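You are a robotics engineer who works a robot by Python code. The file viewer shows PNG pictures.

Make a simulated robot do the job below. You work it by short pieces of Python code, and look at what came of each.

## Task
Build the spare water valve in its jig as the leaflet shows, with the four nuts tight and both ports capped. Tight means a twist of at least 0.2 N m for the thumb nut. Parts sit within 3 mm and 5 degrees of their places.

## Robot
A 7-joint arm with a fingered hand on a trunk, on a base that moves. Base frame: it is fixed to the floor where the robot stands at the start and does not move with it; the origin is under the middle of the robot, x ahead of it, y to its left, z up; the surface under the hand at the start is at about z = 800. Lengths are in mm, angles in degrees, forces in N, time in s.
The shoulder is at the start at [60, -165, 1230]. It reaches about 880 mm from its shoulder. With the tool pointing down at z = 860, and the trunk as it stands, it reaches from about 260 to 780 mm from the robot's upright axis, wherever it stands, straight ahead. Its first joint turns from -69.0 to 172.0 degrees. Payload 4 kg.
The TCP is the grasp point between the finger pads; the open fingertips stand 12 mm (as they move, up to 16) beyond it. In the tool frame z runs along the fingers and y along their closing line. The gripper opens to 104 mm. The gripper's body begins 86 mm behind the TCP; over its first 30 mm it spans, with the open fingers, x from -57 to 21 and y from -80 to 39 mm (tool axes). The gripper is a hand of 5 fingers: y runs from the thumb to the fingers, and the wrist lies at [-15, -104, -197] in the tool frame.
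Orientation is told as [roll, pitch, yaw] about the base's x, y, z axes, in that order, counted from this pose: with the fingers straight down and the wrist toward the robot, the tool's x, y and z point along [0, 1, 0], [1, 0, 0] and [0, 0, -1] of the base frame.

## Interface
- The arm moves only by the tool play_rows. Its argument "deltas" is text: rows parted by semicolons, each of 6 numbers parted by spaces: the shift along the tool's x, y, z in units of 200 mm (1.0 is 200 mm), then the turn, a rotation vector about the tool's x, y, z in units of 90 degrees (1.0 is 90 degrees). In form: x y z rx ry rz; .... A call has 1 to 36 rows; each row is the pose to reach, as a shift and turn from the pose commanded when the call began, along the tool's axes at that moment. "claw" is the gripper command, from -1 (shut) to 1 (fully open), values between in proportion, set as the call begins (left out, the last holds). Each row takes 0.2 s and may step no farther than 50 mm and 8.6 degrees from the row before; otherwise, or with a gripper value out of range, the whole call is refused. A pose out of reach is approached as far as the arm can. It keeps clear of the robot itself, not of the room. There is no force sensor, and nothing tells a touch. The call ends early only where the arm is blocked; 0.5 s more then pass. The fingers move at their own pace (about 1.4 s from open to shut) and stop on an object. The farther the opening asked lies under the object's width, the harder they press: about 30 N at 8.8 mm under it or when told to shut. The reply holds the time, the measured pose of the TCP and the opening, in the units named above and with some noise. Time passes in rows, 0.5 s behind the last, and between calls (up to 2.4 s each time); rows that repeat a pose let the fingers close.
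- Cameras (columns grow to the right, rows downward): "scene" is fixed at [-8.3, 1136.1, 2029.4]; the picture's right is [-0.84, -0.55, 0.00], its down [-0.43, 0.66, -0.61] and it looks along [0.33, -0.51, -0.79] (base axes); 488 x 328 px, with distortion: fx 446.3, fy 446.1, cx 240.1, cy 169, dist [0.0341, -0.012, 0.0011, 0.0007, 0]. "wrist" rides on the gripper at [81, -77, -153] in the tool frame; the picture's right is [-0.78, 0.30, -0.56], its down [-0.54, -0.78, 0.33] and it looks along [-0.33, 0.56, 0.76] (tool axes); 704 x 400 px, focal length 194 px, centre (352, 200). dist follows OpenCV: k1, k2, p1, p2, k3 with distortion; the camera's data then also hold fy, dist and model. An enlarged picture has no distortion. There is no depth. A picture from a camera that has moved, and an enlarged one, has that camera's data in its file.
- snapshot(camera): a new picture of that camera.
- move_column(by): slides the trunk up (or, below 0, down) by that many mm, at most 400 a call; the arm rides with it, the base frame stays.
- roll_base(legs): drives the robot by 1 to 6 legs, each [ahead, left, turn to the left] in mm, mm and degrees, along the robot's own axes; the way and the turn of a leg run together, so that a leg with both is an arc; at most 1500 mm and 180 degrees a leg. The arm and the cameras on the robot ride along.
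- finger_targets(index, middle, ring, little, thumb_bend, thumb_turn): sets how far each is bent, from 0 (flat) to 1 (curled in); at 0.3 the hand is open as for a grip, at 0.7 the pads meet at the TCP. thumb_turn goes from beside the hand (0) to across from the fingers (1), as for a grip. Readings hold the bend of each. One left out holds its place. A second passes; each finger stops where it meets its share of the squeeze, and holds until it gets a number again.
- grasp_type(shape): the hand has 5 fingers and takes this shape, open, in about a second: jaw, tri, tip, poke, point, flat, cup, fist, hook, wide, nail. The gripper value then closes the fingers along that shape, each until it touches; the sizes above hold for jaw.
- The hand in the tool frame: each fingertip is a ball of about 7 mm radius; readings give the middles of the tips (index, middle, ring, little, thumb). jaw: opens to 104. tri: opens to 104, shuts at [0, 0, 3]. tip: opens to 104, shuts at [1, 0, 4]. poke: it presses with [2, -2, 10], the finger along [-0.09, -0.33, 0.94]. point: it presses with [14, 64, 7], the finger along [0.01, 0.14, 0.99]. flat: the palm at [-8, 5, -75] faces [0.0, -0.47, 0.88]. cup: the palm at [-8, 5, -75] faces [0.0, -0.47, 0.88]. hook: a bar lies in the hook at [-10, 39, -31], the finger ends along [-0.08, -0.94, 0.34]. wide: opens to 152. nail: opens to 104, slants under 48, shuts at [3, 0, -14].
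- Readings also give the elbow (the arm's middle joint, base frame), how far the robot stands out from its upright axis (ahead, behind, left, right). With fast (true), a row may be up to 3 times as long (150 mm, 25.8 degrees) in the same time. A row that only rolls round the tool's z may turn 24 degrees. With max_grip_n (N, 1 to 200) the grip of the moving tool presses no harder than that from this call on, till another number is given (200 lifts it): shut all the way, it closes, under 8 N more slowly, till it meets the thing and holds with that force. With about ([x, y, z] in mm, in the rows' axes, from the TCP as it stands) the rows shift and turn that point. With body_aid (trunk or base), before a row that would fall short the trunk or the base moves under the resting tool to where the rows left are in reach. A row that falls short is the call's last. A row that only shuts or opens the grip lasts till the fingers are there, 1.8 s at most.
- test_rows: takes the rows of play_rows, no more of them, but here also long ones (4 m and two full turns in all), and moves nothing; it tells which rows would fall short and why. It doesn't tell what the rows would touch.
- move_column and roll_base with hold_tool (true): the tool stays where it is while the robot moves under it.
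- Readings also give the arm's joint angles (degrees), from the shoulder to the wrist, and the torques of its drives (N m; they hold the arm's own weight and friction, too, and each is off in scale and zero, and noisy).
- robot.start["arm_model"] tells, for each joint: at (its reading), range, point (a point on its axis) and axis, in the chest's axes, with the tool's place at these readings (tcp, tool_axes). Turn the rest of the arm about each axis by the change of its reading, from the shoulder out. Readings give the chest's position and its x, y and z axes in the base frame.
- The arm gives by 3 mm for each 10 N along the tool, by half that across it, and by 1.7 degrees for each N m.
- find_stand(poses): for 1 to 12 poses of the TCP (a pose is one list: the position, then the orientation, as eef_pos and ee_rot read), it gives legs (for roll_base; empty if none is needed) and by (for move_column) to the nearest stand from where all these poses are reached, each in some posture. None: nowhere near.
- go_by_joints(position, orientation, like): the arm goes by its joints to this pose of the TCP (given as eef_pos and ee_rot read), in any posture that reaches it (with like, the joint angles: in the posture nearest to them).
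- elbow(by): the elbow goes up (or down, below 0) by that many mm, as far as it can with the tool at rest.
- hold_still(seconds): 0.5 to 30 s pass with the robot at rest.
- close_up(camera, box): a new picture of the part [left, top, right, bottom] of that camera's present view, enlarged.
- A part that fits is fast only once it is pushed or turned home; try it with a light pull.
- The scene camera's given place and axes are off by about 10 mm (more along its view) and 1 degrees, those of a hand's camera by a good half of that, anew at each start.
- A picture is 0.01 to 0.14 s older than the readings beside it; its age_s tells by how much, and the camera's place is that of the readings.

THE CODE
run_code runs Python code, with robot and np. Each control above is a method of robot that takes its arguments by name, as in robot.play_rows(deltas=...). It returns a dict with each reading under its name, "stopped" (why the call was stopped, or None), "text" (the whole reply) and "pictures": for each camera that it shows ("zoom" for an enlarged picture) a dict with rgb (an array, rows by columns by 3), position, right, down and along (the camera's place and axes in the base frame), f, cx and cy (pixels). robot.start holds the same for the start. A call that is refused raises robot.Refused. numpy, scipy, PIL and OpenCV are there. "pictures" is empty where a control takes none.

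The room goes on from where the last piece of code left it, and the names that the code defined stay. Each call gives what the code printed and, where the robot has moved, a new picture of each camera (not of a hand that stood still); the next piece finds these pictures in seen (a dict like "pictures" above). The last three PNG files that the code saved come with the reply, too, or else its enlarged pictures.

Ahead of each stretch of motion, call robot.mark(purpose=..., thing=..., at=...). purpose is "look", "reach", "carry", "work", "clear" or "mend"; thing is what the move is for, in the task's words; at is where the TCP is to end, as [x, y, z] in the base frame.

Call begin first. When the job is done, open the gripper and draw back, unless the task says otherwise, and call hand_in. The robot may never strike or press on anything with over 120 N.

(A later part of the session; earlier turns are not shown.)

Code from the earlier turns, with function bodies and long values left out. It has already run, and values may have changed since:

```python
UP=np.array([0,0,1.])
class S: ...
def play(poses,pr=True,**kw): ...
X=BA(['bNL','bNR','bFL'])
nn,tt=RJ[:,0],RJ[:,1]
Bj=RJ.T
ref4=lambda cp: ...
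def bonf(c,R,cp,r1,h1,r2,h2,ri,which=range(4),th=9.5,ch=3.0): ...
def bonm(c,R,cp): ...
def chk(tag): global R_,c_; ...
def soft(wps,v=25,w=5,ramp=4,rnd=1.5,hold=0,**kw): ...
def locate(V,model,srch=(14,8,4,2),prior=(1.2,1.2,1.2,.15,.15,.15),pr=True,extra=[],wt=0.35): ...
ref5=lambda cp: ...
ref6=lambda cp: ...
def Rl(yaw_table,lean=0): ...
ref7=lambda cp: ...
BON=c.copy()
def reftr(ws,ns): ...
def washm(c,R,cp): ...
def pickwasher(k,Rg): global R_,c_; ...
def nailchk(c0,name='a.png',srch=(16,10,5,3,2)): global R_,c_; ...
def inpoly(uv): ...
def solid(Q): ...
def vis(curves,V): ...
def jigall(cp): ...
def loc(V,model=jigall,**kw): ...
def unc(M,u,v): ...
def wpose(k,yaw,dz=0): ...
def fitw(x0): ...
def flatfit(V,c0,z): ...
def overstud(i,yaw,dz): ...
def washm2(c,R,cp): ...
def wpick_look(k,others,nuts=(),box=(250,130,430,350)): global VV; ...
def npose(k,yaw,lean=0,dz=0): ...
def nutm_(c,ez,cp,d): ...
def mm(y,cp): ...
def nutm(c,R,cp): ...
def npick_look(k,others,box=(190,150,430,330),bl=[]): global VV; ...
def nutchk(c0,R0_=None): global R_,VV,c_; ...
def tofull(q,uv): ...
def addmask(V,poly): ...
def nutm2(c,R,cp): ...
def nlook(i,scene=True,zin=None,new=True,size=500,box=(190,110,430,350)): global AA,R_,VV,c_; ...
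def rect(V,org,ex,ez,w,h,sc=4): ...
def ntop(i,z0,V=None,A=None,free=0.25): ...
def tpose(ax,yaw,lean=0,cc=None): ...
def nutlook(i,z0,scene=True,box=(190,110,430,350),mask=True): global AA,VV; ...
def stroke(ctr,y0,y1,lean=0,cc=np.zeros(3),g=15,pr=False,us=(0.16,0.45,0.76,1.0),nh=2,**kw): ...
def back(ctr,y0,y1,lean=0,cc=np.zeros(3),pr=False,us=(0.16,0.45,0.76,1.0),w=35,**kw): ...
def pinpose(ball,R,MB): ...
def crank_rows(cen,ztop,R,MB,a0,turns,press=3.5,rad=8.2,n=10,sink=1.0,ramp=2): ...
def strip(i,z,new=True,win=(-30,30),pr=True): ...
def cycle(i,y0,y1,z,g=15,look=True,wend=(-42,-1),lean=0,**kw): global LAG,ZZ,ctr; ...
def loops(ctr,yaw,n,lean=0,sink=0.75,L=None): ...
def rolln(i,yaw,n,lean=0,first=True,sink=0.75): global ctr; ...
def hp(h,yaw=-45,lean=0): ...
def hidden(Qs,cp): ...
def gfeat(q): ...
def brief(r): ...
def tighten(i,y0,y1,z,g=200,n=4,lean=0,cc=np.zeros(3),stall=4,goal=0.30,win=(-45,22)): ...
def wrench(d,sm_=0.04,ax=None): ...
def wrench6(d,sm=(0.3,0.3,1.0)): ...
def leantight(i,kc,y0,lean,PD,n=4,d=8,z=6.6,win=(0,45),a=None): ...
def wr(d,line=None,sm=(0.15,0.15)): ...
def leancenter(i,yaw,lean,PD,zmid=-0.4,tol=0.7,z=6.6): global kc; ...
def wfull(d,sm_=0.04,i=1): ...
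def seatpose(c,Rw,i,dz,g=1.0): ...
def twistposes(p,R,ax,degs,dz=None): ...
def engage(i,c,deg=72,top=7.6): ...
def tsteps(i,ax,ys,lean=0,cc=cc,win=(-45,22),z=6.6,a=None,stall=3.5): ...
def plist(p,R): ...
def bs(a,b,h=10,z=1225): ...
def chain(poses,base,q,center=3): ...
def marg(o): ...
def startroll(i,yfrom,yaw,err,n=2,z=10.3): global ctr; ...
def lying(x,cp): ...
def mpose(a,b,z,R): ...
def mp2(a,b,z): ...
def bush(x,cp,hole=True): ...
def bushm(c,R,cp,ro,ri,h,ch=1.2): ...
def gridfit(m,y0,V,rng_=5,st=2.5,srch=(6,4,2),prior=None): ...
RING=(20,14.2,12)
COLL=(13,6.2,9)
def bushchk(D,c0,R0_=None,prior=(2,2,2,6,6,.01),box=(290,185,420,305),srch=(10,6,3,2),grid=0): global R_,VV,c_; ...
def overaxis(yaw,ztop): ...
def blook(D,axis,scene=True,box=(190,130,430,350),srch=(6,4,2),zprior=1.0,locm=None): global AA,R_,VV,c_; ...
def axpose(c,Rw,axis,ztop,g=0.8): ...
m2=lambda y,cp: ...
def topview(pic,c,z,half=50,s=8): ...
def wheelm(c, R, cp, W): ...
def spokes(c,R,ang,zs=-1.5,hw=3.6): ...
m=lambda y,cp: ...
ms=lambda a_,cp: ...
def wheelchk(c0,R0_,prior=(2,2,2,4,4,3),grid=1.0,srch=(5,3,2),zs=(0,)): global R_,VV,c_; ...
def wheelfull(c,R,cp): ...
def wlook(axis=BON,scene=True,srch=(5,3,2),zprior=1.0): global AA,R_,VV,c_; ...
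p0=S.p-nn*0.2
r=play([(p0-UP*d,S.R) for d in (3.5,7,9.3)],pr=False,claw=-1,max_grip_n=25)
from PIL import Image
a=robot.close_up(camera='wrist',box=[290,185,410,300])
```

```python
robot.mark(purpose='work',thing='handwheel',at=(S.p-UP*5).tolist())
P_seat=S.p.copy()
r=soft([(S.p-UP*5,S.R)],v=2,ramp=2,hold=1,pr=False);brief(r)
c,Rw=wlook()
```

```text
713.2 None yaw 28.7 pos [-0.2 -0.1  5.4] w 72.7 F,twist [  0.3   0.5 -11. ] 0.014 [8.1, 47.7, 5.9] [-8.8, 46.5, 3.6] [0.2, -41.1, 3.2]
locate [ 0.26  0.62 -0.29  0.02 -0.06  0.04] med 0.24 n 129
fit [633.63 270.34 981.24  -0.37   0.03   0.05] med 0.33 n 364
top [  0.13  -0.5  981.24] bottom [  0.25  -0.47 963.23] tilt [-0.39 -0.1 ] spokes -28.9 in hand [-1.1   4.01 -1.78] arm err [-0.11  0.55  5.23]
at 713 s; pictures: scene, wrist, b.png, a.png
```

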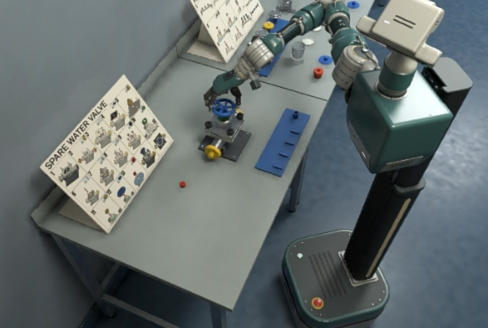

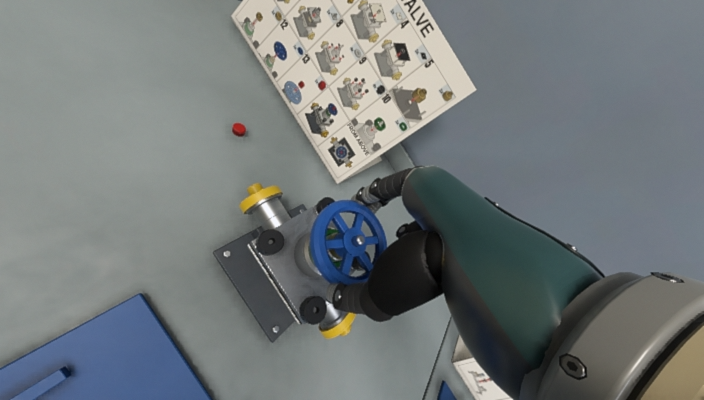

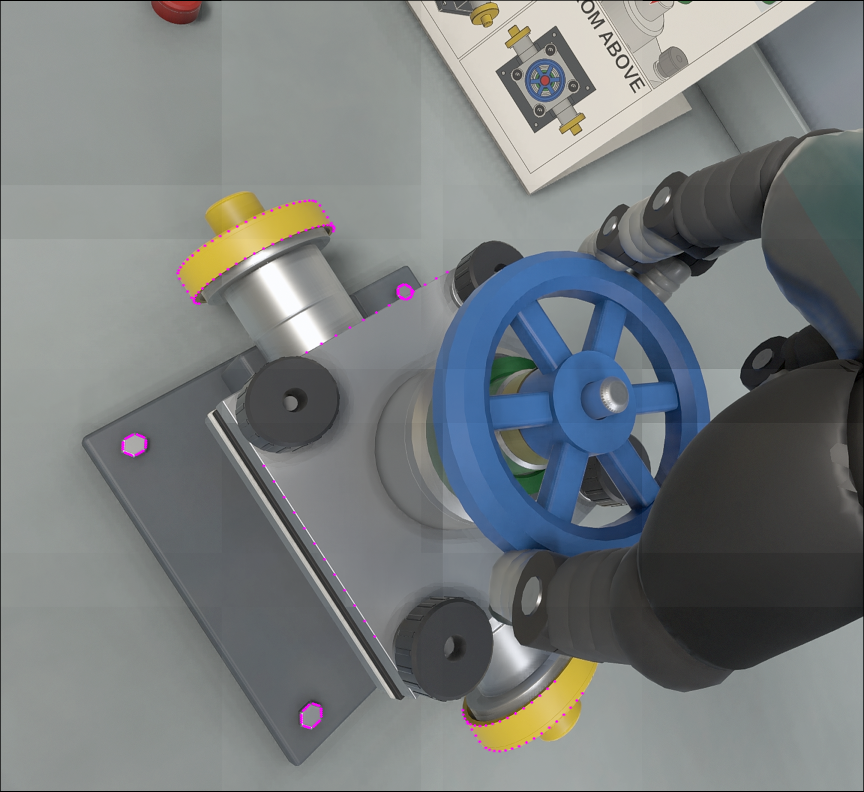

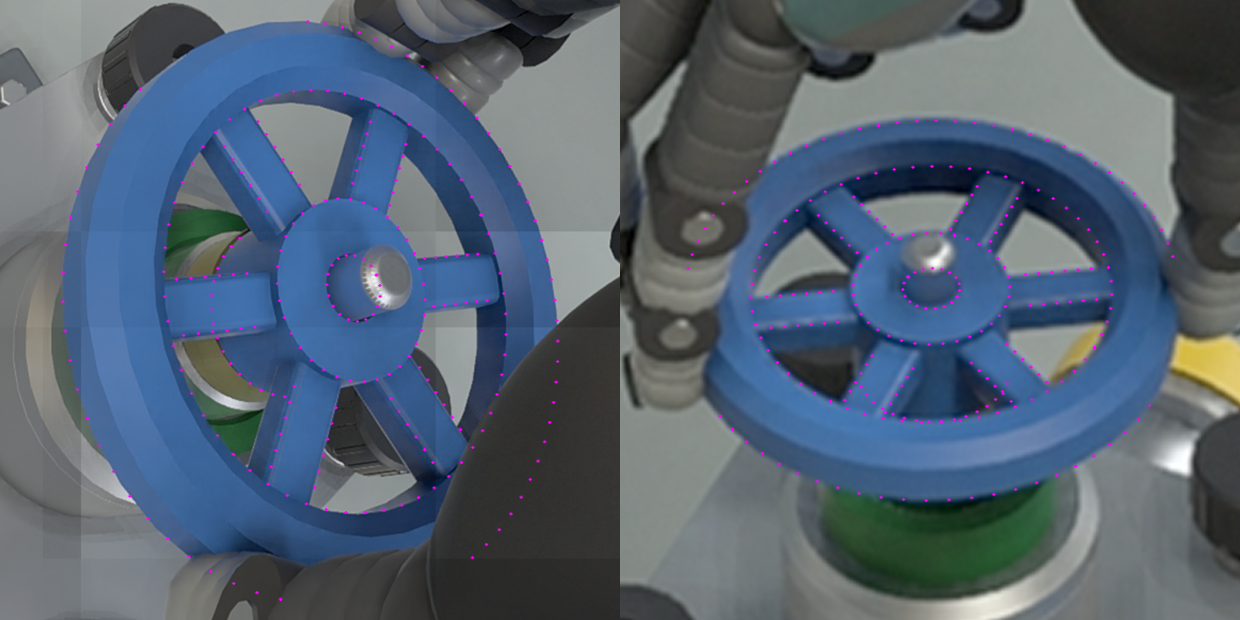

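```python
robot.mark(purpose='work',thing='handwheel',at=(P_seat+UP*3.5).tolist())
r=soft([(P_seat+UP*3.5,S.R)],v=3,ramp=2,hold=0,pr=False);brief(r)
c,Rw=wlook(zprior=2)
```

```text
714.7 None yaw 28.7 pos [ 0.4  0.8 -1.1] w 72.7 F,twist [ 0.9  0.1 -0.1] 0.01 [8.1, 47.7, 5.9] [-8.8, 46.5, 3.6] [0.8, -41.7, 2.3]
locate [ 0.5  -0.48 -0.04 -0.02 -0.08  0.04] med 0.34 n 136
fit [634.72 270.44 980.99   0.08  -0.22  -0.44] med 0.35 n 266
top [  1.22  -0.59 980.99] bottom [  1.29  -0.58 962.99] tilt [-0.22 -0.04] spokes -29.3 in hand [-1.22  4.26  0.03] arm err [ 0.67  0.46 -1.68]
at 715 s; pictures: scene, wrist, b.png, a.png
```

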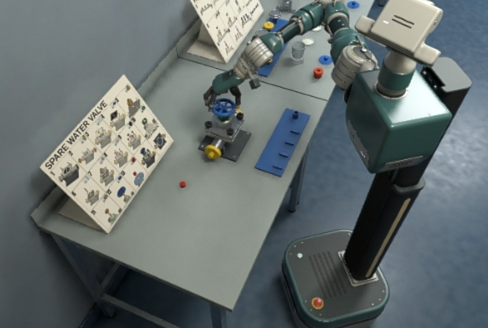

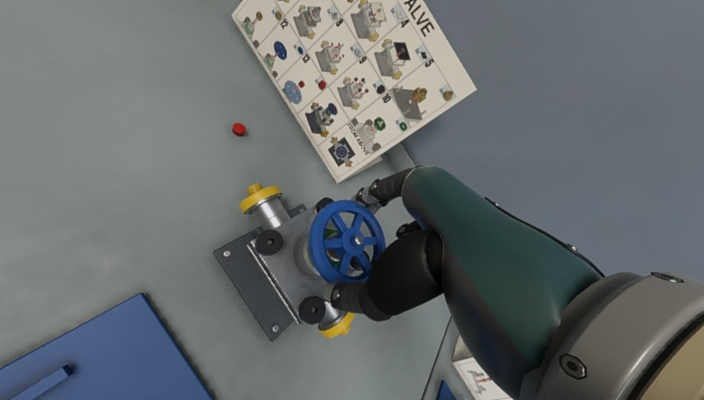

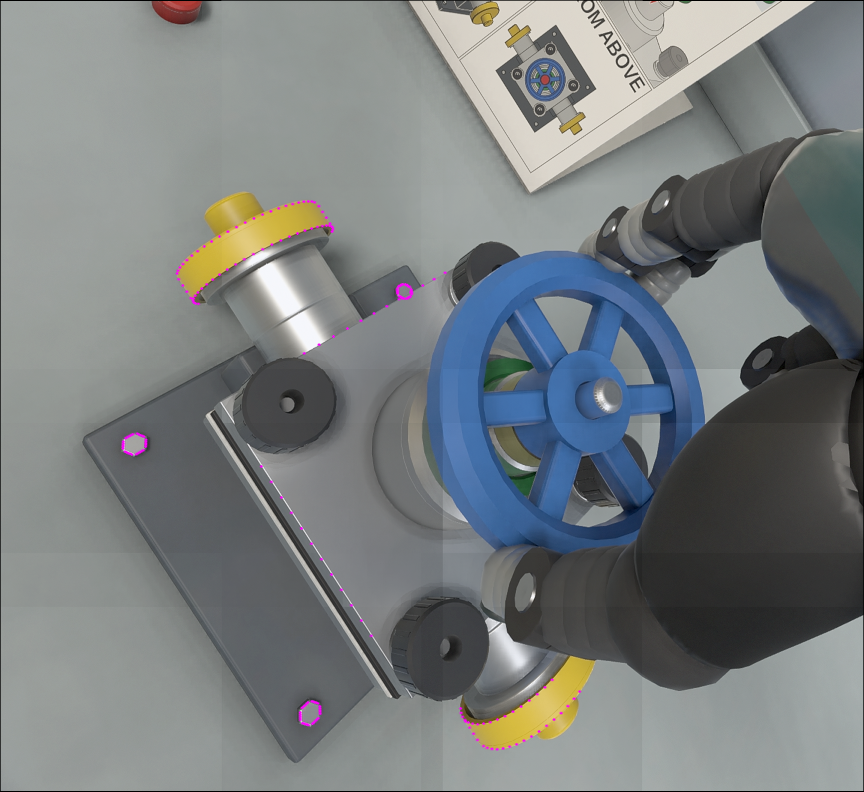

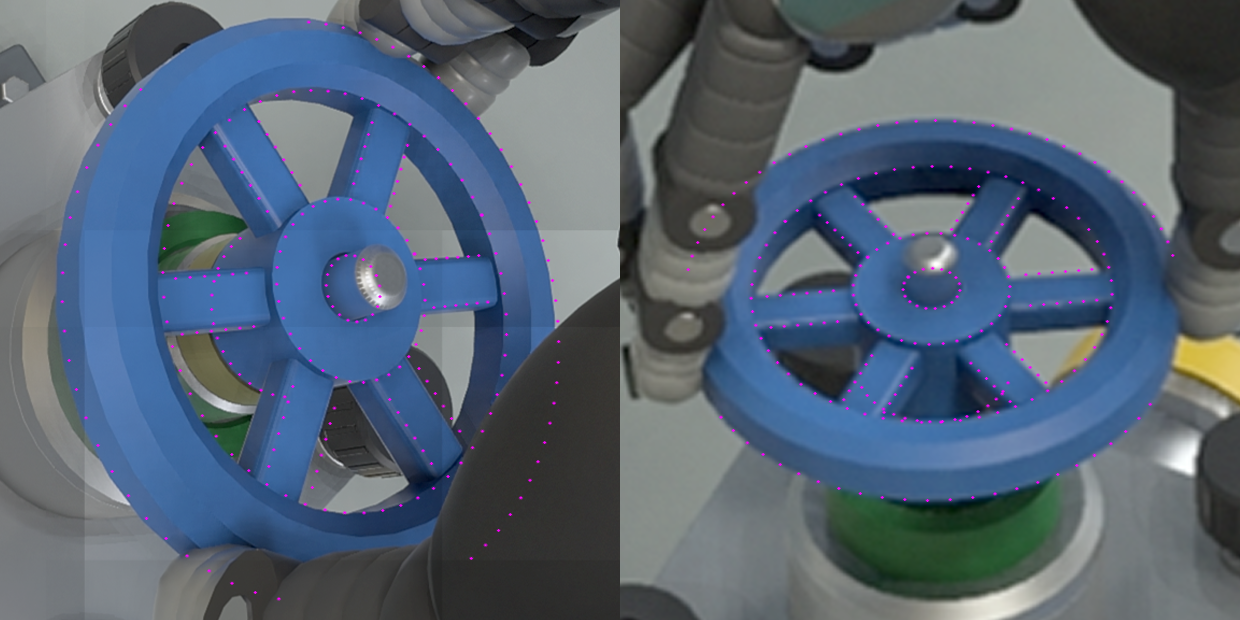

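```python
robot.mark(purpose='work',thing='handwheel',at=(P_seat+UP*6.5).tolist())
r=soft([(P_seat+UP*6.5,S.R)],v=3,ramp=1,hold=0,pr=False);brief(r)
c,Rw=wlook(zprior=3,srch=(10,6,3,2))
```

```text
715.6 None yaw 28.7 pos [ 0.2  0.2 -0.1] w 73.5 F,twist [-1.2  0.2  1.9] -0.011 [8.1, 47.7, 5.9] [-8.8, 46.5, 3.6] [0.0, -41.0, 2.4]
locate [ 1.15  0.2   0.17  0.01 -0.09  0.  ] med 0.2 n 137
fit [634.19 270.54 985.43   0.56   0.61  -0.23] med 0.41 n 355
top [  0.72  -0.4  985.43] bottom [  0.65  -0.17 967.42] tilt [ 0.21 -0.72] spokes -29.5 in hand [-0.83  4.   -0.48] arm err [ 0.59  0.42 -0.76]
at 716 s; pictures: scene, wrist, b.png, a.png
```

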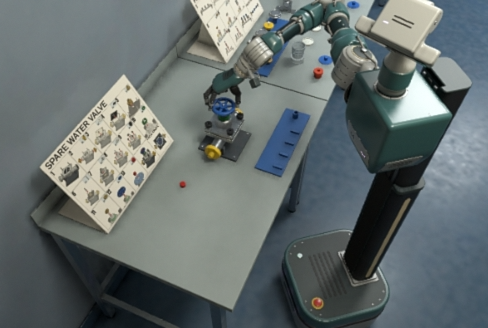

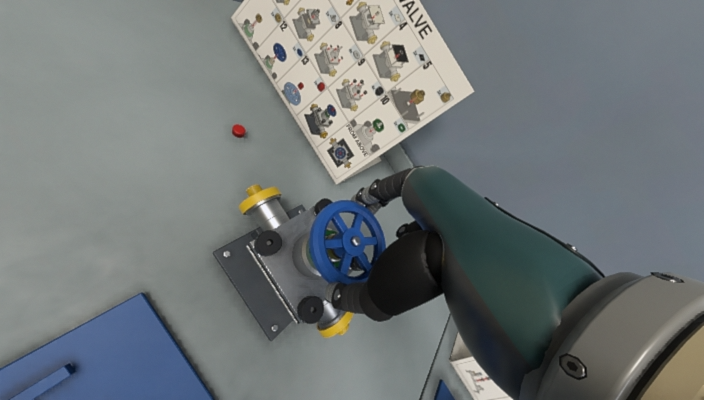

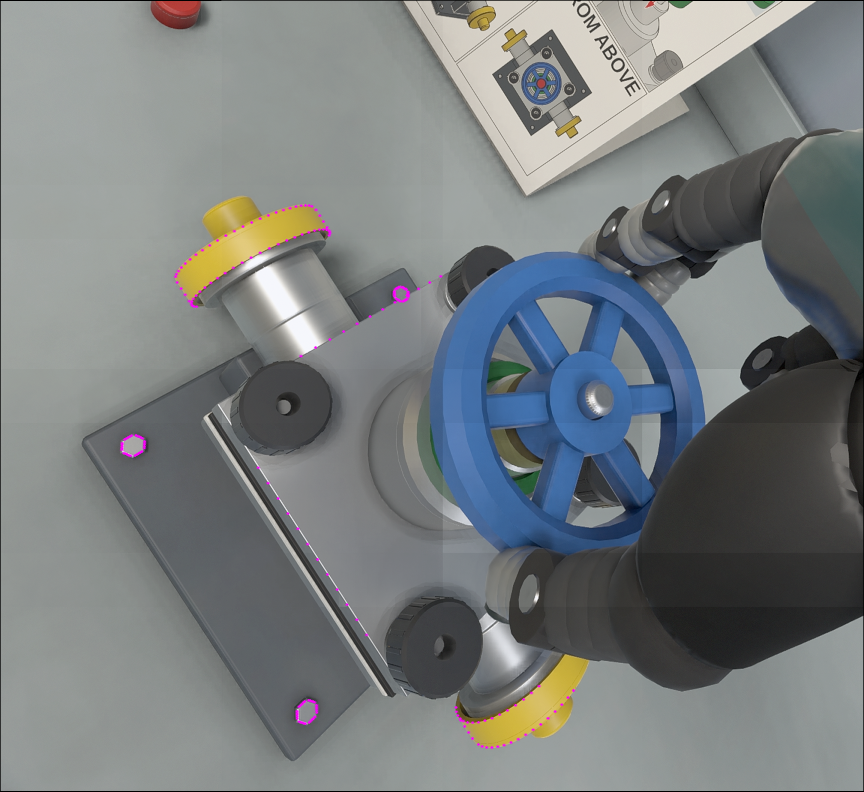

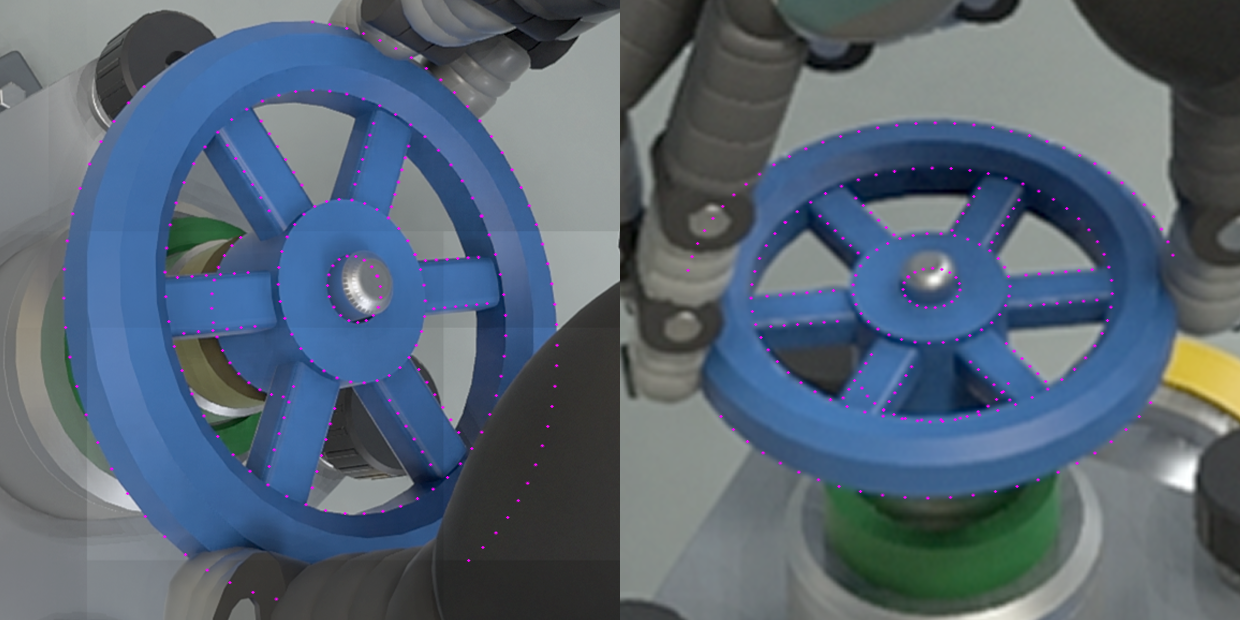

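```python
wi=wrench.i;wrench.i=None
for k,(d,w,p,R) in enumerate(S.log):
    if 'joint angles' not in d: continue
    if d['time_s']<330 or d['time_s']>640:
        F,tw=wrench(d);print(k,d['time_s'],np.round(d['eef_pos']),np.round(d['ee_rot']),d['gripper_width'],'F',F,'err',(np.array(d['eef_pos'])-p).round(1))
wrench.i=wi
Image.fromarray(S.w['rgb']).save('w.png')
```

```text
821.] [ 0. -0. 87.] 30.0 F [ 0.  -0.5  1. ] err [-1.4  0.3 -0.6]
133 234.9 [434. 152. 810.] [ 0. -0. 87.] 30.0 F [ 0.1  0.3 -0.2] err [ 0.8 -0.7  0.5]
134 237.3 [433. 151. 811.] [ 0. -0. 87.] 11.7 F [ 0.1  0.3 -2.2] err [ 0.9 -1.6  0.5]
135 238.3 [433. 152. 831.] [ 0. -0. 87.] 11.6 F [-0.3 -0.7  1.2] err [ 0.6 -0.7 -0.7]
136 242.0 [599. 220. 917.] [ 0. -0. -2.] 11.6 F [ 0.6  0.2 -0.5] err [-0.8  1.7  1. ]
137 243.4 [600. 218. 911.] [ 0. -0. -2.] 11.6 F [-0.6 -0.1  0.4] err [-0.4  1.5  1.1]
138 244.3 [600. 217. 904.] [ 0.  0. -2.] 11.6 F [ 0.7 -0.4 -0.3] err [ 0.1  0.9 -0.1]
139 245.2 [600. 216. 899.] [ 0. -0. -2.] 11.5 F [ 0.3  0.3 -0.3] err [0.2 0.3 0.4]
140 246.7 [601. 217. 899.] [ 0. -0. -2.] 28.8 F [-0.2  0.   0.4] err [1.4 1.2 0.6]
141 249.9 [437.  91. 821.] [  0.   0. -66.] 28.8 F [-0.2  0.3  0.4] err [-1.1 -1.1 -0.4]
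142 251.2 [438.  92. 811.] [  0.   0. -76.] 28.8 F [ 0.3 -0.1 -0.6] err [-0.3  0.2  1.2]
143 253.5 [438.  93. 812.] [  0.   0. -76.] 12.4 F [ 0.3 -0.2 -1.1] err [-0.3  0.3  1.6]
144 254.5 [437.  92. 831.] [  0.   0. -76.] 12.3 F [-0.4  0.2  0.7] err [-1.3 -0.6  0.5]
145 257.9 [580. 302. 916.] [  0.   0. -78.] 11.7 F [0.2 0.2 0.4] err [-1.7  1.4  0.3]
146 258.6 [582. 299. 910.] [  0.   0. -78.] 11.7 F [ 0.2  0.  -0.2] err [ 0.2 -0.5 -0.2]
147 259.8 [581. 300. 907.] [  0.   0. -78.] 11.8 F [ 0.2 -0.1 -0.5] err [-0.2 -0.1  1.3]
148 260.8 [581. 301. 900.] [  0.   0. -78.] 11.8 F [ 0.1  0.1 -0.2] err [-0.1  0.7  0.2]
149 262.3 [581. 301. 900.] [  0.   0. -78.] 28.4 F [-0.  -0.1  0.1] err [0.  0.7 0.3]
150 265.5 [468. 177. 880.] [ -0.   0. -16.] 28.4 F [ 0.1 -0.2  0. ] err [ 0.3 -0.2 -0.1]
151 266.4 [468. 176. 880.] [ -0.   0. -16.] 96.0 F [-0.1 -0.2  0.3] err [ 0.4 -0.6 -0.1]
152 268.2 [468. 176. 850.] [  0.   0. -12.] 41.2 F [-0.3 -0.1  0.1] err [ 0.4 -0.8  1.1]
153 269.6 [467. 178. 826.] [ -0.  -0. -11.] 40.6 F [-0.1 -0.  -0.2] err [-1.1  1.2  0.5]
154 271.7 [467. 178. 826.] [ -0.  -0. -11.] 16.2 F [-0.   0.  -0.1] err [-1.2  1.1  0.6]
155 273.0 [466. 176. 854.] [ -0.  -0. -11.] 16.1 F [-0.5 -0.2  0.9] err [-1.7 -1.3 -1.3]
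156 275.7 [597. 227. 941.] [-0. -0. -3.] 16.1 F [-0.1 -0.1  0.3] err [-3.   1.6 -1.8]
157 276.8 [599. 223. 933.] [-0. -0. -3.] 16.1 F [-0.3 -0.1  0.7] err [-3.   0.7 -2.1]
158 278.1 [599. 226. 928.] [ 0. -0. -3.] 15.4 F [ 0.6  0.  -0.5] err [-2.9  2.2 -0.9]
159 279.2 [600. 224. 923.] [-0. -0. -3.] 14.7 F [ 1.6 -0.  -0.2] err [-2.4  0.3 -1.7]
160 280.1 [600. 224. 923.] [-0. -0. -3.] 14.8 F [ 2.6  0.2 -4.2] err [-2.3  0.7  1.7]
161 282.3 [602. 221. 922.] [ -0.  -0. -79.] 15.2 F [ 1.1 -0.8 -3.3] err [-2.   0.7  1. ]
162 284.8 [600. 222. 921.] [-0.  0. -5.] 36.5 F [-0.1  0.1  0.2] err [-1.5  0.4 -0.8]
163 286.5 [601. 223. 922.] [  0.  -0. -80.] 16.2 F [-4.5  0.7  0.8] err [ 0.2  0.5 -0.6]
164 288.8 [599. 224. 922.] [-1. -0. -5.] 35.6 F [ 0.5  0.3 -0.3] err [-1.3  1.8 -0.2]
165 291.5 [599. 223. 922.] [ -0.  -0. -80.] 16.7 F [-1.9  0.8  0.4] err [-1.5  0.3  0.3]
166 293.8 [599. 223. 921.] [-1. -0. -5.] 35.7 F [ 0.4  0.4 -0.8] err [-1.8  0.3 -0.5]
167 298.2 [571. 234. 938.] [15. -1. -8.] 38.1 F [ -1.2   7.3 -10.4] err [ 1.4 -2.3  4.4]
168 300.1 [598. 222. 919.] [-0. -0. -6.] 36.1 F [ 0.  -0.1  0.5] err [-2.2 -0.6 -2.6]
169 301.0 [600. 223. 922.] [-0. -0. -6.] 18.7 F [-1.2 -0.3  0.5] err [-0.6  0.8 -1.2]
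170 302.1 [598. 223. 920.] [  0.  -0. -36.] 15.7 F [-1.4  0.7 -0.1] err [-2.   0.4 -2.5]
171 303.1 [599. 222. 920.] [ -0.  -0. -80.] 15.5 F [-0.5  2.6  1.1] err [-1.9  0.  -2.5]
172 305.5 [599. 224. 922.] [-0. -0. -5.] 35.9 F [ 0.2 -0.3 -0.1] err [-1.7  1.2 -0.7]
173 307.8 [599. 222. 922.] [  0.  -0. -80.] 17.4 F [-2.1  0.9 -0. ] err [-1.8  0.  -1. ]
174 310.1 [598. 224. 923.] [-0. -0. -5.] 35.3 F [ 0.6  0.4 -0.3] err [-2.4  1.4  0.2]
175 312.7 [599. 224. 921.] [  0.  -0. -80.] 14.8 F [-5.8  0.   2.6] err [-1.5  1.1 -2. ]
176 315.2 [600. 224. 922.] [-0. -0. -5.] 35.0 F [0.  0.2 0.1] err [-0.4  1.9 -0.9]
177 317.3 [599. 223. 920.] [  0.  -0. -80.] 15.1 F [-0.4  1.8 -1.3] err [-1.3  0.6 -2.8]
178 320.2 [600. 223. 921.] [-0.  0. -5.] 35.2 F [ 0.3  0.1 -0.6] err [-0.9  1.  -1.5]
179 322.8 [599. 223. 921.] [  0.  -0. -80.] 17.3 F [-2.9 -0.3 -0.8] err [-1.6  0.6 -1.1]
180 325.2 [597. 223. 921.] [-0. -0. -5.] 35.0 F [ 0.3 -0.3 -0.9] err [-3.4  0.6 -1.7]
181 327.5 [598. 222. 922.] [  0.  -0. -80.] 15.9 F [-0.5 -0.5  1.7] err [-2.2 -0.4 -0.4]
346 640.1 [586. 302. 918.] [   0.   -0. -123.] 13.8 F [-0.1  1.8 -1.8] err [ 0.5 -1.1 -1.1]
347 640.8 [586. 302. 919.] [   0.   -0. -135.] 13.8 F [ 1.5  3.  -0.1] err [ 0.7 -1.4 -0.9]
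348 641.6 [586. 302. 918.] [   0.   -0. -147.] 13.9 F [ 1.1  3.4 -0.1] err [ 0.4 -1.4 -1. ]
349 642.3 [584. 301. 918.] [   0.   -0. -158.] 13.8 F [ 2.8  5.3 -0.9] err [-0.8 -2.2 -1.8]
350 643.1 [584. 301. 918.] [   1.   -0. -169.] 13.4 F [ 2.   3.3 -0.2] err [-1.2 -2.5 -1.8]
351 644.8 [584. 301. 920.] [   0.   -0. -170.] 40.1 F [ 0.  -0.1 -0.2] err [-1.2 -2.2  0.4]
352 649.5 [658. 734. 842.] [ 0.  0. 65.] 54.5 F [ 0.8 -0.  -0.4] err [-1.1 -0.7 -1.6]
353 652.1 [658. 734. 812.] [ 0.  0. 65.] 56.6 F [ 0.7 -0.  -0.7] err [-1.2 -0.5 -1.8]
354 654.6 [658. 734. 812.] [ 0.  0. 65.] 31.6 F [-0.3 -0.1 -0.5] err [-1.3 -0.5 -1.1]
355 656.1 [660. 734. 840.] [ 0.  0. 65.] 31.6 F [-0.1 -0.   0.4] err [ 0.9 -0.1 -1.2]
356 660.3 [ 632.  274. 1009.] [ 0.  0. 60.] 31.5 F [ 0.7  0.1 -0.1] err [-0.8  1.8 -1.8]
357 662.0 [632. 270. 973.] [ 1. -0. 60.] 31.5 F [ 0.4  0.  -0.3] err [ 0.2 -0.  -0.1]
358 663.3 [633. 272. 959.] [ 1. -0. 60.] 30.9 F [ 1.7  1.  -0.3] err [ 1.2  0.8 -0.9]
359 664.3 [632. 272. 945.] [ 1. -1. 60.] 30.7 F [ 0.4  0.6 -0.9] err [-0.2  0.7 -2. ]
360 665.3 [633. 272. 944.] [ 1. -1. 60.] 26.6 F [-0.7 -0.6 -2.3] err [0.9 1.3 2.1]
361 666.2 [631. 273. 943.] [ 1. -1. 60.] 26.5 F [ -0.1  -0.5 -10.3] err [-0.3  1.4  6.1]
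362 667.2 [630. 271. 947.] [ 1. -1. 60.] 24.1 F [-0.4  0.3 -0.5] err [-1.5 -0.1 -0.1]
363 667.7 [631. 271. 943.] [ 1. -1. 60.] 24.3 F [-2.6  0.5 -3. ] err [-1.   0.2  1. ]
364 669.3 [631. 270. 941.] [ 1. -1. 60.] 54.0 F [0.1 0.1 0.3] err [-0.7 -0.8 -1.6]
365 673.6 [553. 760. 840.] [ 0.  0. 62.] 54.0 F [ 0.2 -0.2  0.2] err [ 0.1  2.3 -2.5]
366 674.5 [553. 760. 840.] [ 0.  0. 62.] 92.3 F [ 0.2 -0.1 -0.2] err [ 0.3  2.2 -2.4]
367 679.6 [554. 757. 798.] [ 0.  0. 62.] 39.7 F [ 0.1  0.3 -0.1] err [ 0.6  0.1 -2. ]
368 680.4 [554. 757. 794.] [ 0.  0. 62.] 39.8 F [-0.1  0.1 -0.3] err [-0.2 -0.8 -0.7]
369 683.2 [553. 758. 792.] [ 0.  0. 62.] 18.8 F [ 0.2 -0.1 -1.5] err [-0.7 -0.  -2.4]
370 684.6 [553. 759. 824.] [ 0.  0. 62.] 18.5 F [-0.6 -0.4  1.2] err [-0.8  0.8 -2.7]
371 689.3 [637. 270. 991.] [ 0.  0. 60.] 18.1 F [ 0.6 -0.1 -0.2] err [ 0.7  0.8 -0.1]
372 691.0 [635. 270. 958.] [ 0. -1. 60.] 18.1 F [ 1.4 -0.  -1.5] err [-0.2 -0.7 -1.9]
373 692.9 [637. 272. 950.] [ 0. -1. 60.] 18.4 F [ 2.5  0.5 -0.8] err [ 0.8  0.1 -1.9]
374 693.4 [636. 271. 947.] [ 0. -1. 60.] 18.7 F [ 0.7  0.4 -2.3] err [ 1.3  0.2 -0.1]
375 694.9 [635. 271. 948.] [ 0. -1. 60.] 37.4 F [-1.  -0.   1.2] err [-0.3  0.  -0.8]
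376 697.8 [793. 284. 870.] [ 0. -0. 65.] 37.1 F [ 0.5 -0.6 -0.5] err [ 0.2  1.  -1.8]
377 698.7 [794. 284. 869.] [ 0. -0. 65.] 97.3 F [-0.4 -0.5  0.6] err [ 0.6  0.8 -2.1]
378 701.3 [788. 282. 818.] [ 0. -0. 65.] 97.6 F [-0.8 -0.7  1.1] err [-1.9  0.5 -2. ]
379 703.1 [791. 283. 820.] [ 0. -0. 65.] 78.8 F [-0.1 -0.7  0.4] err [-2.2  0.2 -0.3]
380 704.6 [792. 283. 849.] [ 0. -0. 65.] 79.2 F [-0.4 -0.4  1.2] err [-0.5  0.2 -1.1]
381 708.6 [ 631.  270. 1014.] [ 0.  0. 39.] 79.2 F [ 1.1 -0.  -0.6] err [ 0.5  1.  -0.9]
382 709.9 [ 629.  268. 1002.] [-1. -1. 39.] 79.2 F [ 1.2  0.2 -0.7] err [-1.1  0.2 -1.2]
383 711.0 [630. 268. 987.] [-1. -1. 39.] 80.0 F [ 0.8 -0.1 -0.4] err [-0.3 -0.6 -1.5]
384 711.9 [628. 268. 981.] [-1. -1. 39.] 74.3 F [ 1.1  0.3 -5.2] err [-1.7 -0.7  1.5]
385 713.2 [630. 268. 980.] [-1. -1. 39.] 72.7 F [  0.3   0.5 -11. ] err [-0.2 -0.2  5.4]
386 714.7 [630. 269. 982.] [-1. -1. 39.] 72.7 F [ 0.9  0.1 -0.1] err [ 0.2  0.8 -1.1]
387 715.6 [630. 268. 986.] [-1. -1. 39.] 73.5 F [-1.2  0.2  1.9] err [ 0.1  0.2 -0.1]
at 716 s; pictures: w.png
```

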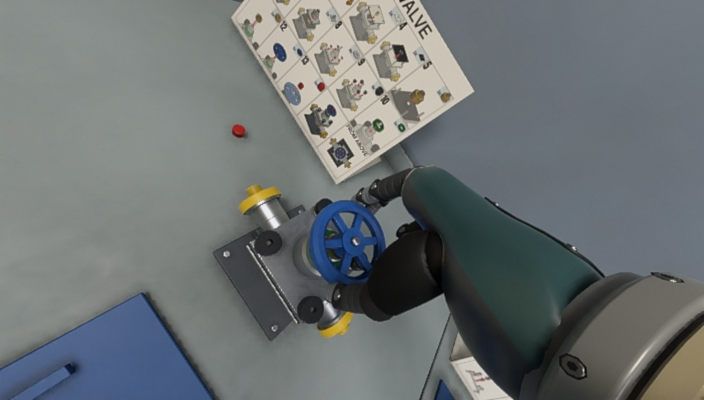

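```python
wi=wrench.i;wrench.i=None
for k,(d,w,p,R) in enumerate(S.log[:50]):
    if 'joint angles' not in d: continue
    F,tw=wrench(d);print(k,d['time_s'],np.round(d['eef_pos']),np.round(d['ee_rot']),d['gripper_width'],'F',F,'err',(np.array(d['eef_pos'])-p).round(1))
wrench.i=wi
Image.fromarray(S.w['rgb']).save('w.png')
```

```text
0 0.9 [ 436.  119. 1166.] [0. 0. 0.] 102.9 F [ 0.3  0.  -0.3] err [ 0.   0.1 -0.4]
1 3.4 [ 559.   96. 1041.] [-16.  -4.  22.] 73.7 F [-0.1 -0.2 -0. ] err [-0.7  0.8  1. ]
2 5.2 [687.  67. 886.] [-35.   0.  50.] 43.6 F [-0.6 -0.3  0.7] err [-2.8  1.3  1.7]
3 7.0 [685.  69. 823.] [-35.   0.  50.] 43.6 F [-0.5  0.   0.3] err [ 2.5 -0.7 -0.6]
4 7.6 [681.  70. 826.] [-35.   0.  50.] 43.6 F [ 0.1 -0.1 -0.1] err [-2.3 -0.9  0.2]
5 9.3 [681.  70. 826.] [-35.   0.  50.] 15.1 F [ 1.2  0.3 -1.3] err [-2.3 -0.7  0. ]
6 12.8 [657. 133. 852.] [55.  0. 10.] 11.6 F [ 0.  -0.1  0.2] err [-2.2  0.4 -1.1]
7 14.7 [655. 145. 853.] [57. -0.  8.] 11.6 F [0.  0.2 0.2] err [-1.  -0.9 -0.1]
8 16.5 [654. 155. 853.] [55. -0. 12.] 11.6 F [-0.4  2.4 -1.5] err [-0.2 -1.4 -0.4]
9 17.3 [654. 155. 853.] [55. -0. 12.] 11.5 F [-1.6  7.  -3.3] err [ 0.6 -6.  -0.3]
10 18.3 [654. 155. 854.] [55. -0. 12.] 11.5 F [ 2.6 19.4 -4.1] err [  1.5 -13.8   0.5]
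11 19.7 [654. 153. 854.] [55. -0. 12.] 11.8 F [-2.5 -3.8 -0.8] err [-1.8  2.3  1. ]
12 20.6 [655. 153. 853.] [55. -0. 12.] 24.0 F [-0.1 -0.3 -0.3] err [ 0.2 -1.3 -0.7]
13 23.4 [498. -51. 980.] [35.  0.  0.] 47.7 F [-0.3 -0.2  0. ] err [-1.5 -0.6  0.5]
14 26.3 [478. 438. 980.] [35.  0. 10.] 47.7 F [-0.4 -0.3  0.2] err [-21.7 488.4  -0.1]
15 27.9 [508. 441. 845.] [35.  0. 10.] 40.3 F [ 0.2  0.2 -0.1] err [ 0.1  0.4 -0.8]
16 29.1 [509. 441. 824.] [35. -0. 10.] 40.2 F [ 0.8  0.6 -0.9] err [ 0.5  0.3 -1.8]
17 30.0 [509. 441. 824.] [35. -0. 10.] 21.9 F [-1.1 -0.5 -0.7] err [ 0.5  0.2 -1.5]
18 31.1 [508. 442. 827.] [35. -0. 10.] 15.4 F [ 0.2 -0.2  0.2] err [-0.2  1.1 -0.6]
19 34.8 [611. 406. 851.] [-58.  -0.  10.] 15.9 F [-0.1  0.1  0.1] err [ 0.1 -1.4  0.7]
20 36.9 [613. 386. 852.] [-56.   0.  12.] 15.6 F [-0.1 -2.3  1.5] err [-2.5  2.3  1.1]
21 38.0 [614. 385. 852.] [-56.   0.  13.] 13.9 F [ -2.2 -10.8   4.5] err [-3.9 11.3  0.8]
22 39.3 [614. 386. 851.] [-57.   0.  12.] 13.8 F [-3.8  3.6  3.9] err [-0.3 -3.4  0.1]
23 40.9 [615. 385. 852.] [-57.   0.  12.] 45.3 F [-0.2  0.2  0.4] err [-0.4 -0.2  1.3]
24 42.1 [591. 419. 915.] [-45.   0.  14.] 45.2 F [-0.3 -0.1  0.5] err [-3.3 -1.1 -1.1]
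25 44.5 [390. 701. 880.] [-0.  0. 28.] 45.2 F [ 0.2  0.1 -0.3] err [-1.   3.1  0.3]
26 45.4 [390. 700. 880.] [-0.  0. 29.] 95.0 F [-0.  -0.1  0.2] err [-0.6  2.7  0.4]
27 49.1 [391. 696. 835.] [-0. -0. 29.] 28.7 F [-0.2  0.   0.2] err [ 0.4 -1.9 -0.1]
28 50.2 [386. 696. 815.] [-0. -0. 29.] 25.3 F [ 0.   0.3 -0.2] err [-2.7 -0.6 -0.4]
29 52.1 [386. 696. 815.] [-0. -0. 29.] 7.2 F [-0.3 -0.2  0.5] err [-2.5 -0.5 -0.2]
30 53.0 [387. 696. 827.] [-0. -0. 29.] 6.0 F [-0.6 -0.7  1.8] err [-0.1 -0.2 -0.8]
31 57.5 [630. 268. 940.] [-0. -0. 12.] 5.5 F [-0.2 -0.2  0.4] err [-1.4 -2.1 -1. ]
32 58.5 [630. 272. 933.] [-2. -3. 14.] 5.5 F [-0.5 -0.1  0.5] err [-0.7  2.6  1.6]
33 59.4 [631. 269. 932.] [-2. -3. 15.] 5.5 F [-0.   0.   0.3] err [-0.2 -0.5  0.6]
34 60.6 [630. 270. 925.] [-2. -3. 15.] 5.8 F [ 1.1  0.1 -0.5] err [-0.5  0.3  0.8]
35 62.7 [630. 270. 898.] [-2. -3. 15.] 6.8 F [ 0.5 -0.3 -2.2] err [-1.1  0.1  1.7]
36 64.4 [629. 267. 898.] [-2. -3. 15.] 35.4 F [ 0.4 -0.1 -5.1] err [-1.5 -2.1  1.7]
37 65.2 [629. 269. 937.] [-2. -3. 15.] 30.0 F [-0.  -0.2 -0.5] err [-2.2 -0.2 -1.4]
38 67.8 [406. 541. 833.] [-0. -0. -1.] 32.6 F [-0.   0.2  0.2] err [ 3.8 -2.   1.4]
39 68.9 [401. 541. 816.] [-0. -0. -1.] 33.0 F [ 0.3  0.2 -2.5] err [-0.6 -2.1 -0.2]
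40 69.5 [400. 541. 817.] [-0. -0. -1.] 35.8 F [ 0.1  1.  -2.3] err [-1.  -4.   0.5]
41 71.0 [399. 543. 816.] [-0.  0. -0.] 13.2 F [ 3.  -0.3 -4.9] err [-2.1 -2.2  0. ]
42 71.9 [400. 543. 833.] [-0. -0. -0.] 11.9 F [ 0.1 -0.2  0.2] err [-0.9 -1.8  0.3]
43 73.2 [400. 544. 831.] [-0. -0. -1.] 95.2 F [-0.   0.1  0.2] err [-1.9 -1.1 -1.2]
44 75.2 [400. 544. 831.] [-0. -0. -1.] 35.5 F [ 0.2 -0.1 -0.2] err [-1.9 -1.  -1.2]
45 76.8 [402. 539. 798.] [-0. -0. -1.] 36.2 F [ 0.2  0.3 -0.6] err [-0.5 -2.6 -0.1]
46 77.6 [404. 541. 796.] [-0. -0. -1.] 36.2 F [-0.2  0.1  0. ] err [ 0.2 -0.9 -1.1]
47 79.7 [403. 541. 798.] [-0. -0. -0.] 18.1 F [ 1.4 -0.6 -1.7] err [-0.7 -0.6  0.8]
48 80.6 [402. 539. 821.] [-0. -0. -0.] 17.4 F [-0.2 -0.4  0.4] err [-1.1 -2.9  0.1]
49 84.1 [634. 266. 924.] [-1. -2.  8.] 17.6 F [-0.2  0.1  0.3] err [ 0.8 -2.8  3.4]
at 716 s; pictures: w.png
```

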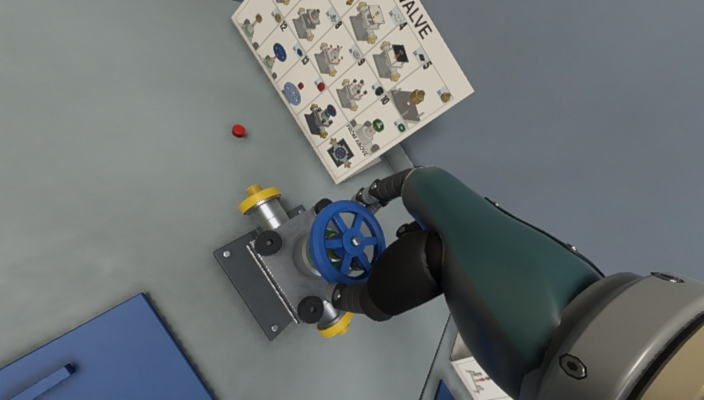

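```python
pt=S.p+UP*24-Bj.T@np.array([0.5,0,0])
robot.mark(purpose='work',thing='handwheel',at=pt.tolist())
r=soft([(pt,S.R)],v=8,ramp=2,pr=False);brief(r)
c,Rw=wlook(zprior=2,srch=(8,5,3,2))
```

```text
717.3 None yaw 28.7 pos [ 0.   0.5 -0.7] w 73.4 F,twist [-1.5  0.1  2. ] -0.027 [8.1, 47.7, 5.9] [-8.8, 46.5, 3.6] [-2.0, -41.4, 3.0]
locate [ 0.39  0.24  0.17  0.02 -0.05 -0.05] med 0.31 n 164
fit [ 633.81  270.98 1008.27   -0.29   -0.12    0.9 ] med 0.36 n 367
top [   0.42    0.1  1008.27] bottom [  0.35   0.24 990.27] tilt [ 0.22 -0.44] spokes -28.6 in hand [-1.21  4.02 -0.39] arm err [ 0.59  1.25 -1.82]
at 717 s; pictures: scene, wrist, b.png, a.png
```

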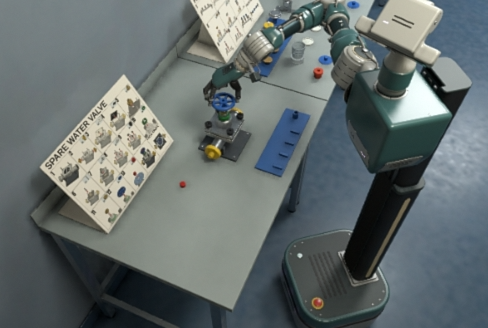

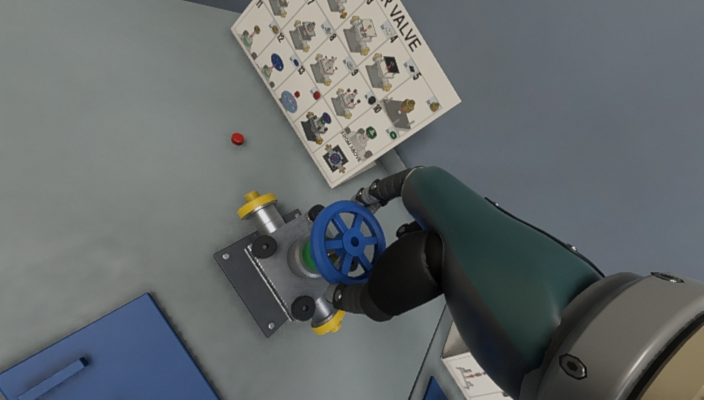

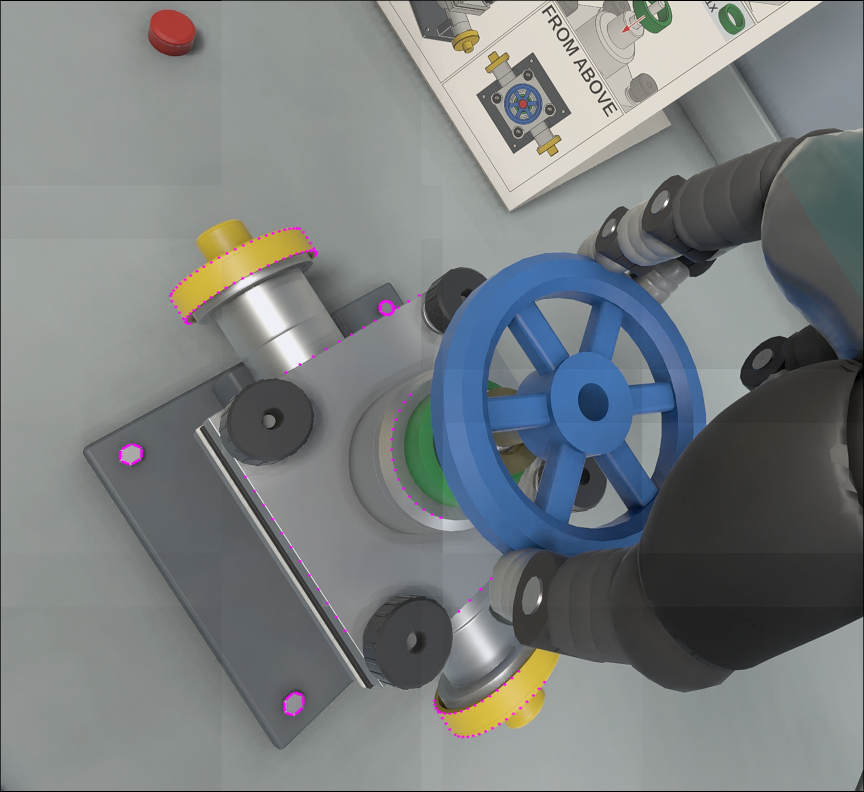

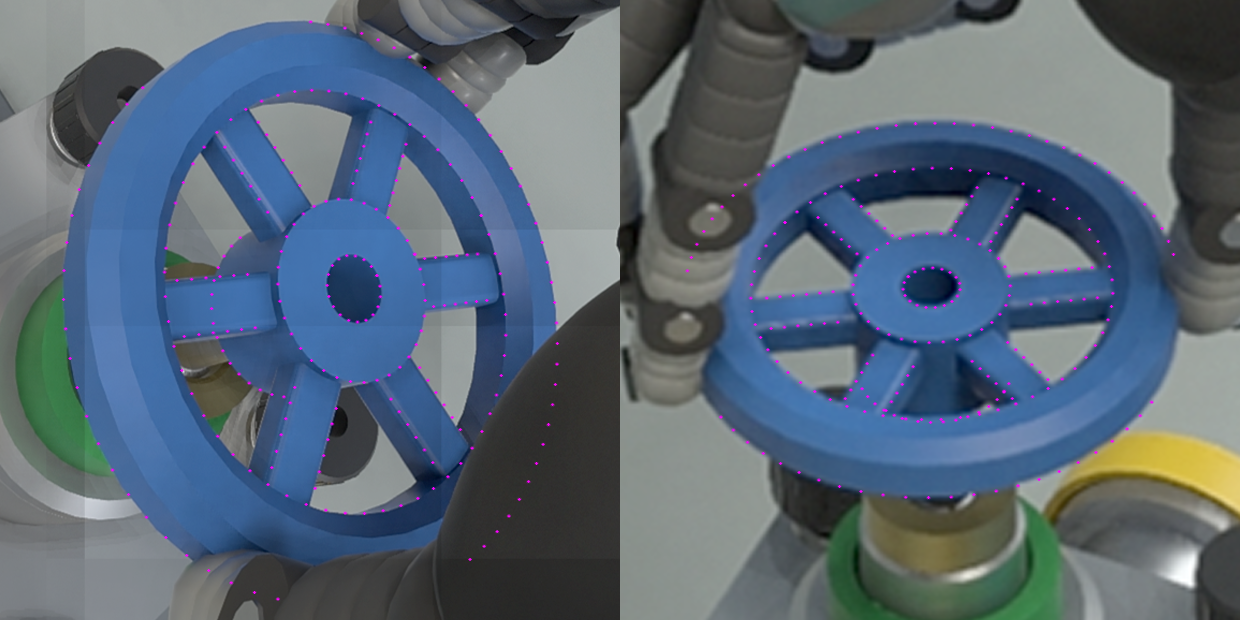

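```python
p1=np.r_[P_seat[:2],P_seat[2]+18]; p2=np.r_[P_seat[:2],P_seat[2]-10.5]
robot.mark(purpose='work',thing='handwheel',at=p2.tolist())
r=soft([(p1,S.R)],v=4,ramp=2,pr=False);brief(r)
F,_=wrench(r)
if F[2]>-5 and r['eef_pos'][2]-S.p[2]<2.5:
    r=soft([(p2,S.R)],v=6,ramp=3,hold=1,pr=False,max_grip_n=32);brief(r)
c,Rw=wlook(zprior=2,srch=(8,5,3,2))
```

```text
718.7 None yaw 28.7 pos [ 0.2  0.3 -1.6] w 71.4 F,twist [ 0.1 -0.1  0.1] -0.034 [8.1, 47.7, 5.9] [-7.6, 47.3, 4.2] [0.0, -41.2, 2.6]
720.7 None yaw 28.8 pos [0.1 0.3 9.9] w 67.8 F,twist [  1.9  -2.  -17.2] 0.042 [8.5, 47.2, 6.0] [-10.1, 46.8, 3.3] [0.0, -41.2, 2.6]
locate [ 1.61 -0.71 -0.95 -0.01 -0.09 -0.05] med 0.27 n 144
fit [634.18 270.52 981.32  -0.83   0.21  -0.4 ] med 0.36 n 356
top [  0.71  -0.41 981.32] bottom [  0.75  -0.42 963.32] tilt [-0.14  0.03] spokes -28.9 in hand [-1.52  3.7  -3.05] arm err [0.6  1.16 9.52]
at 721 s; pictures: scene, wrist, b.png, a.png
```

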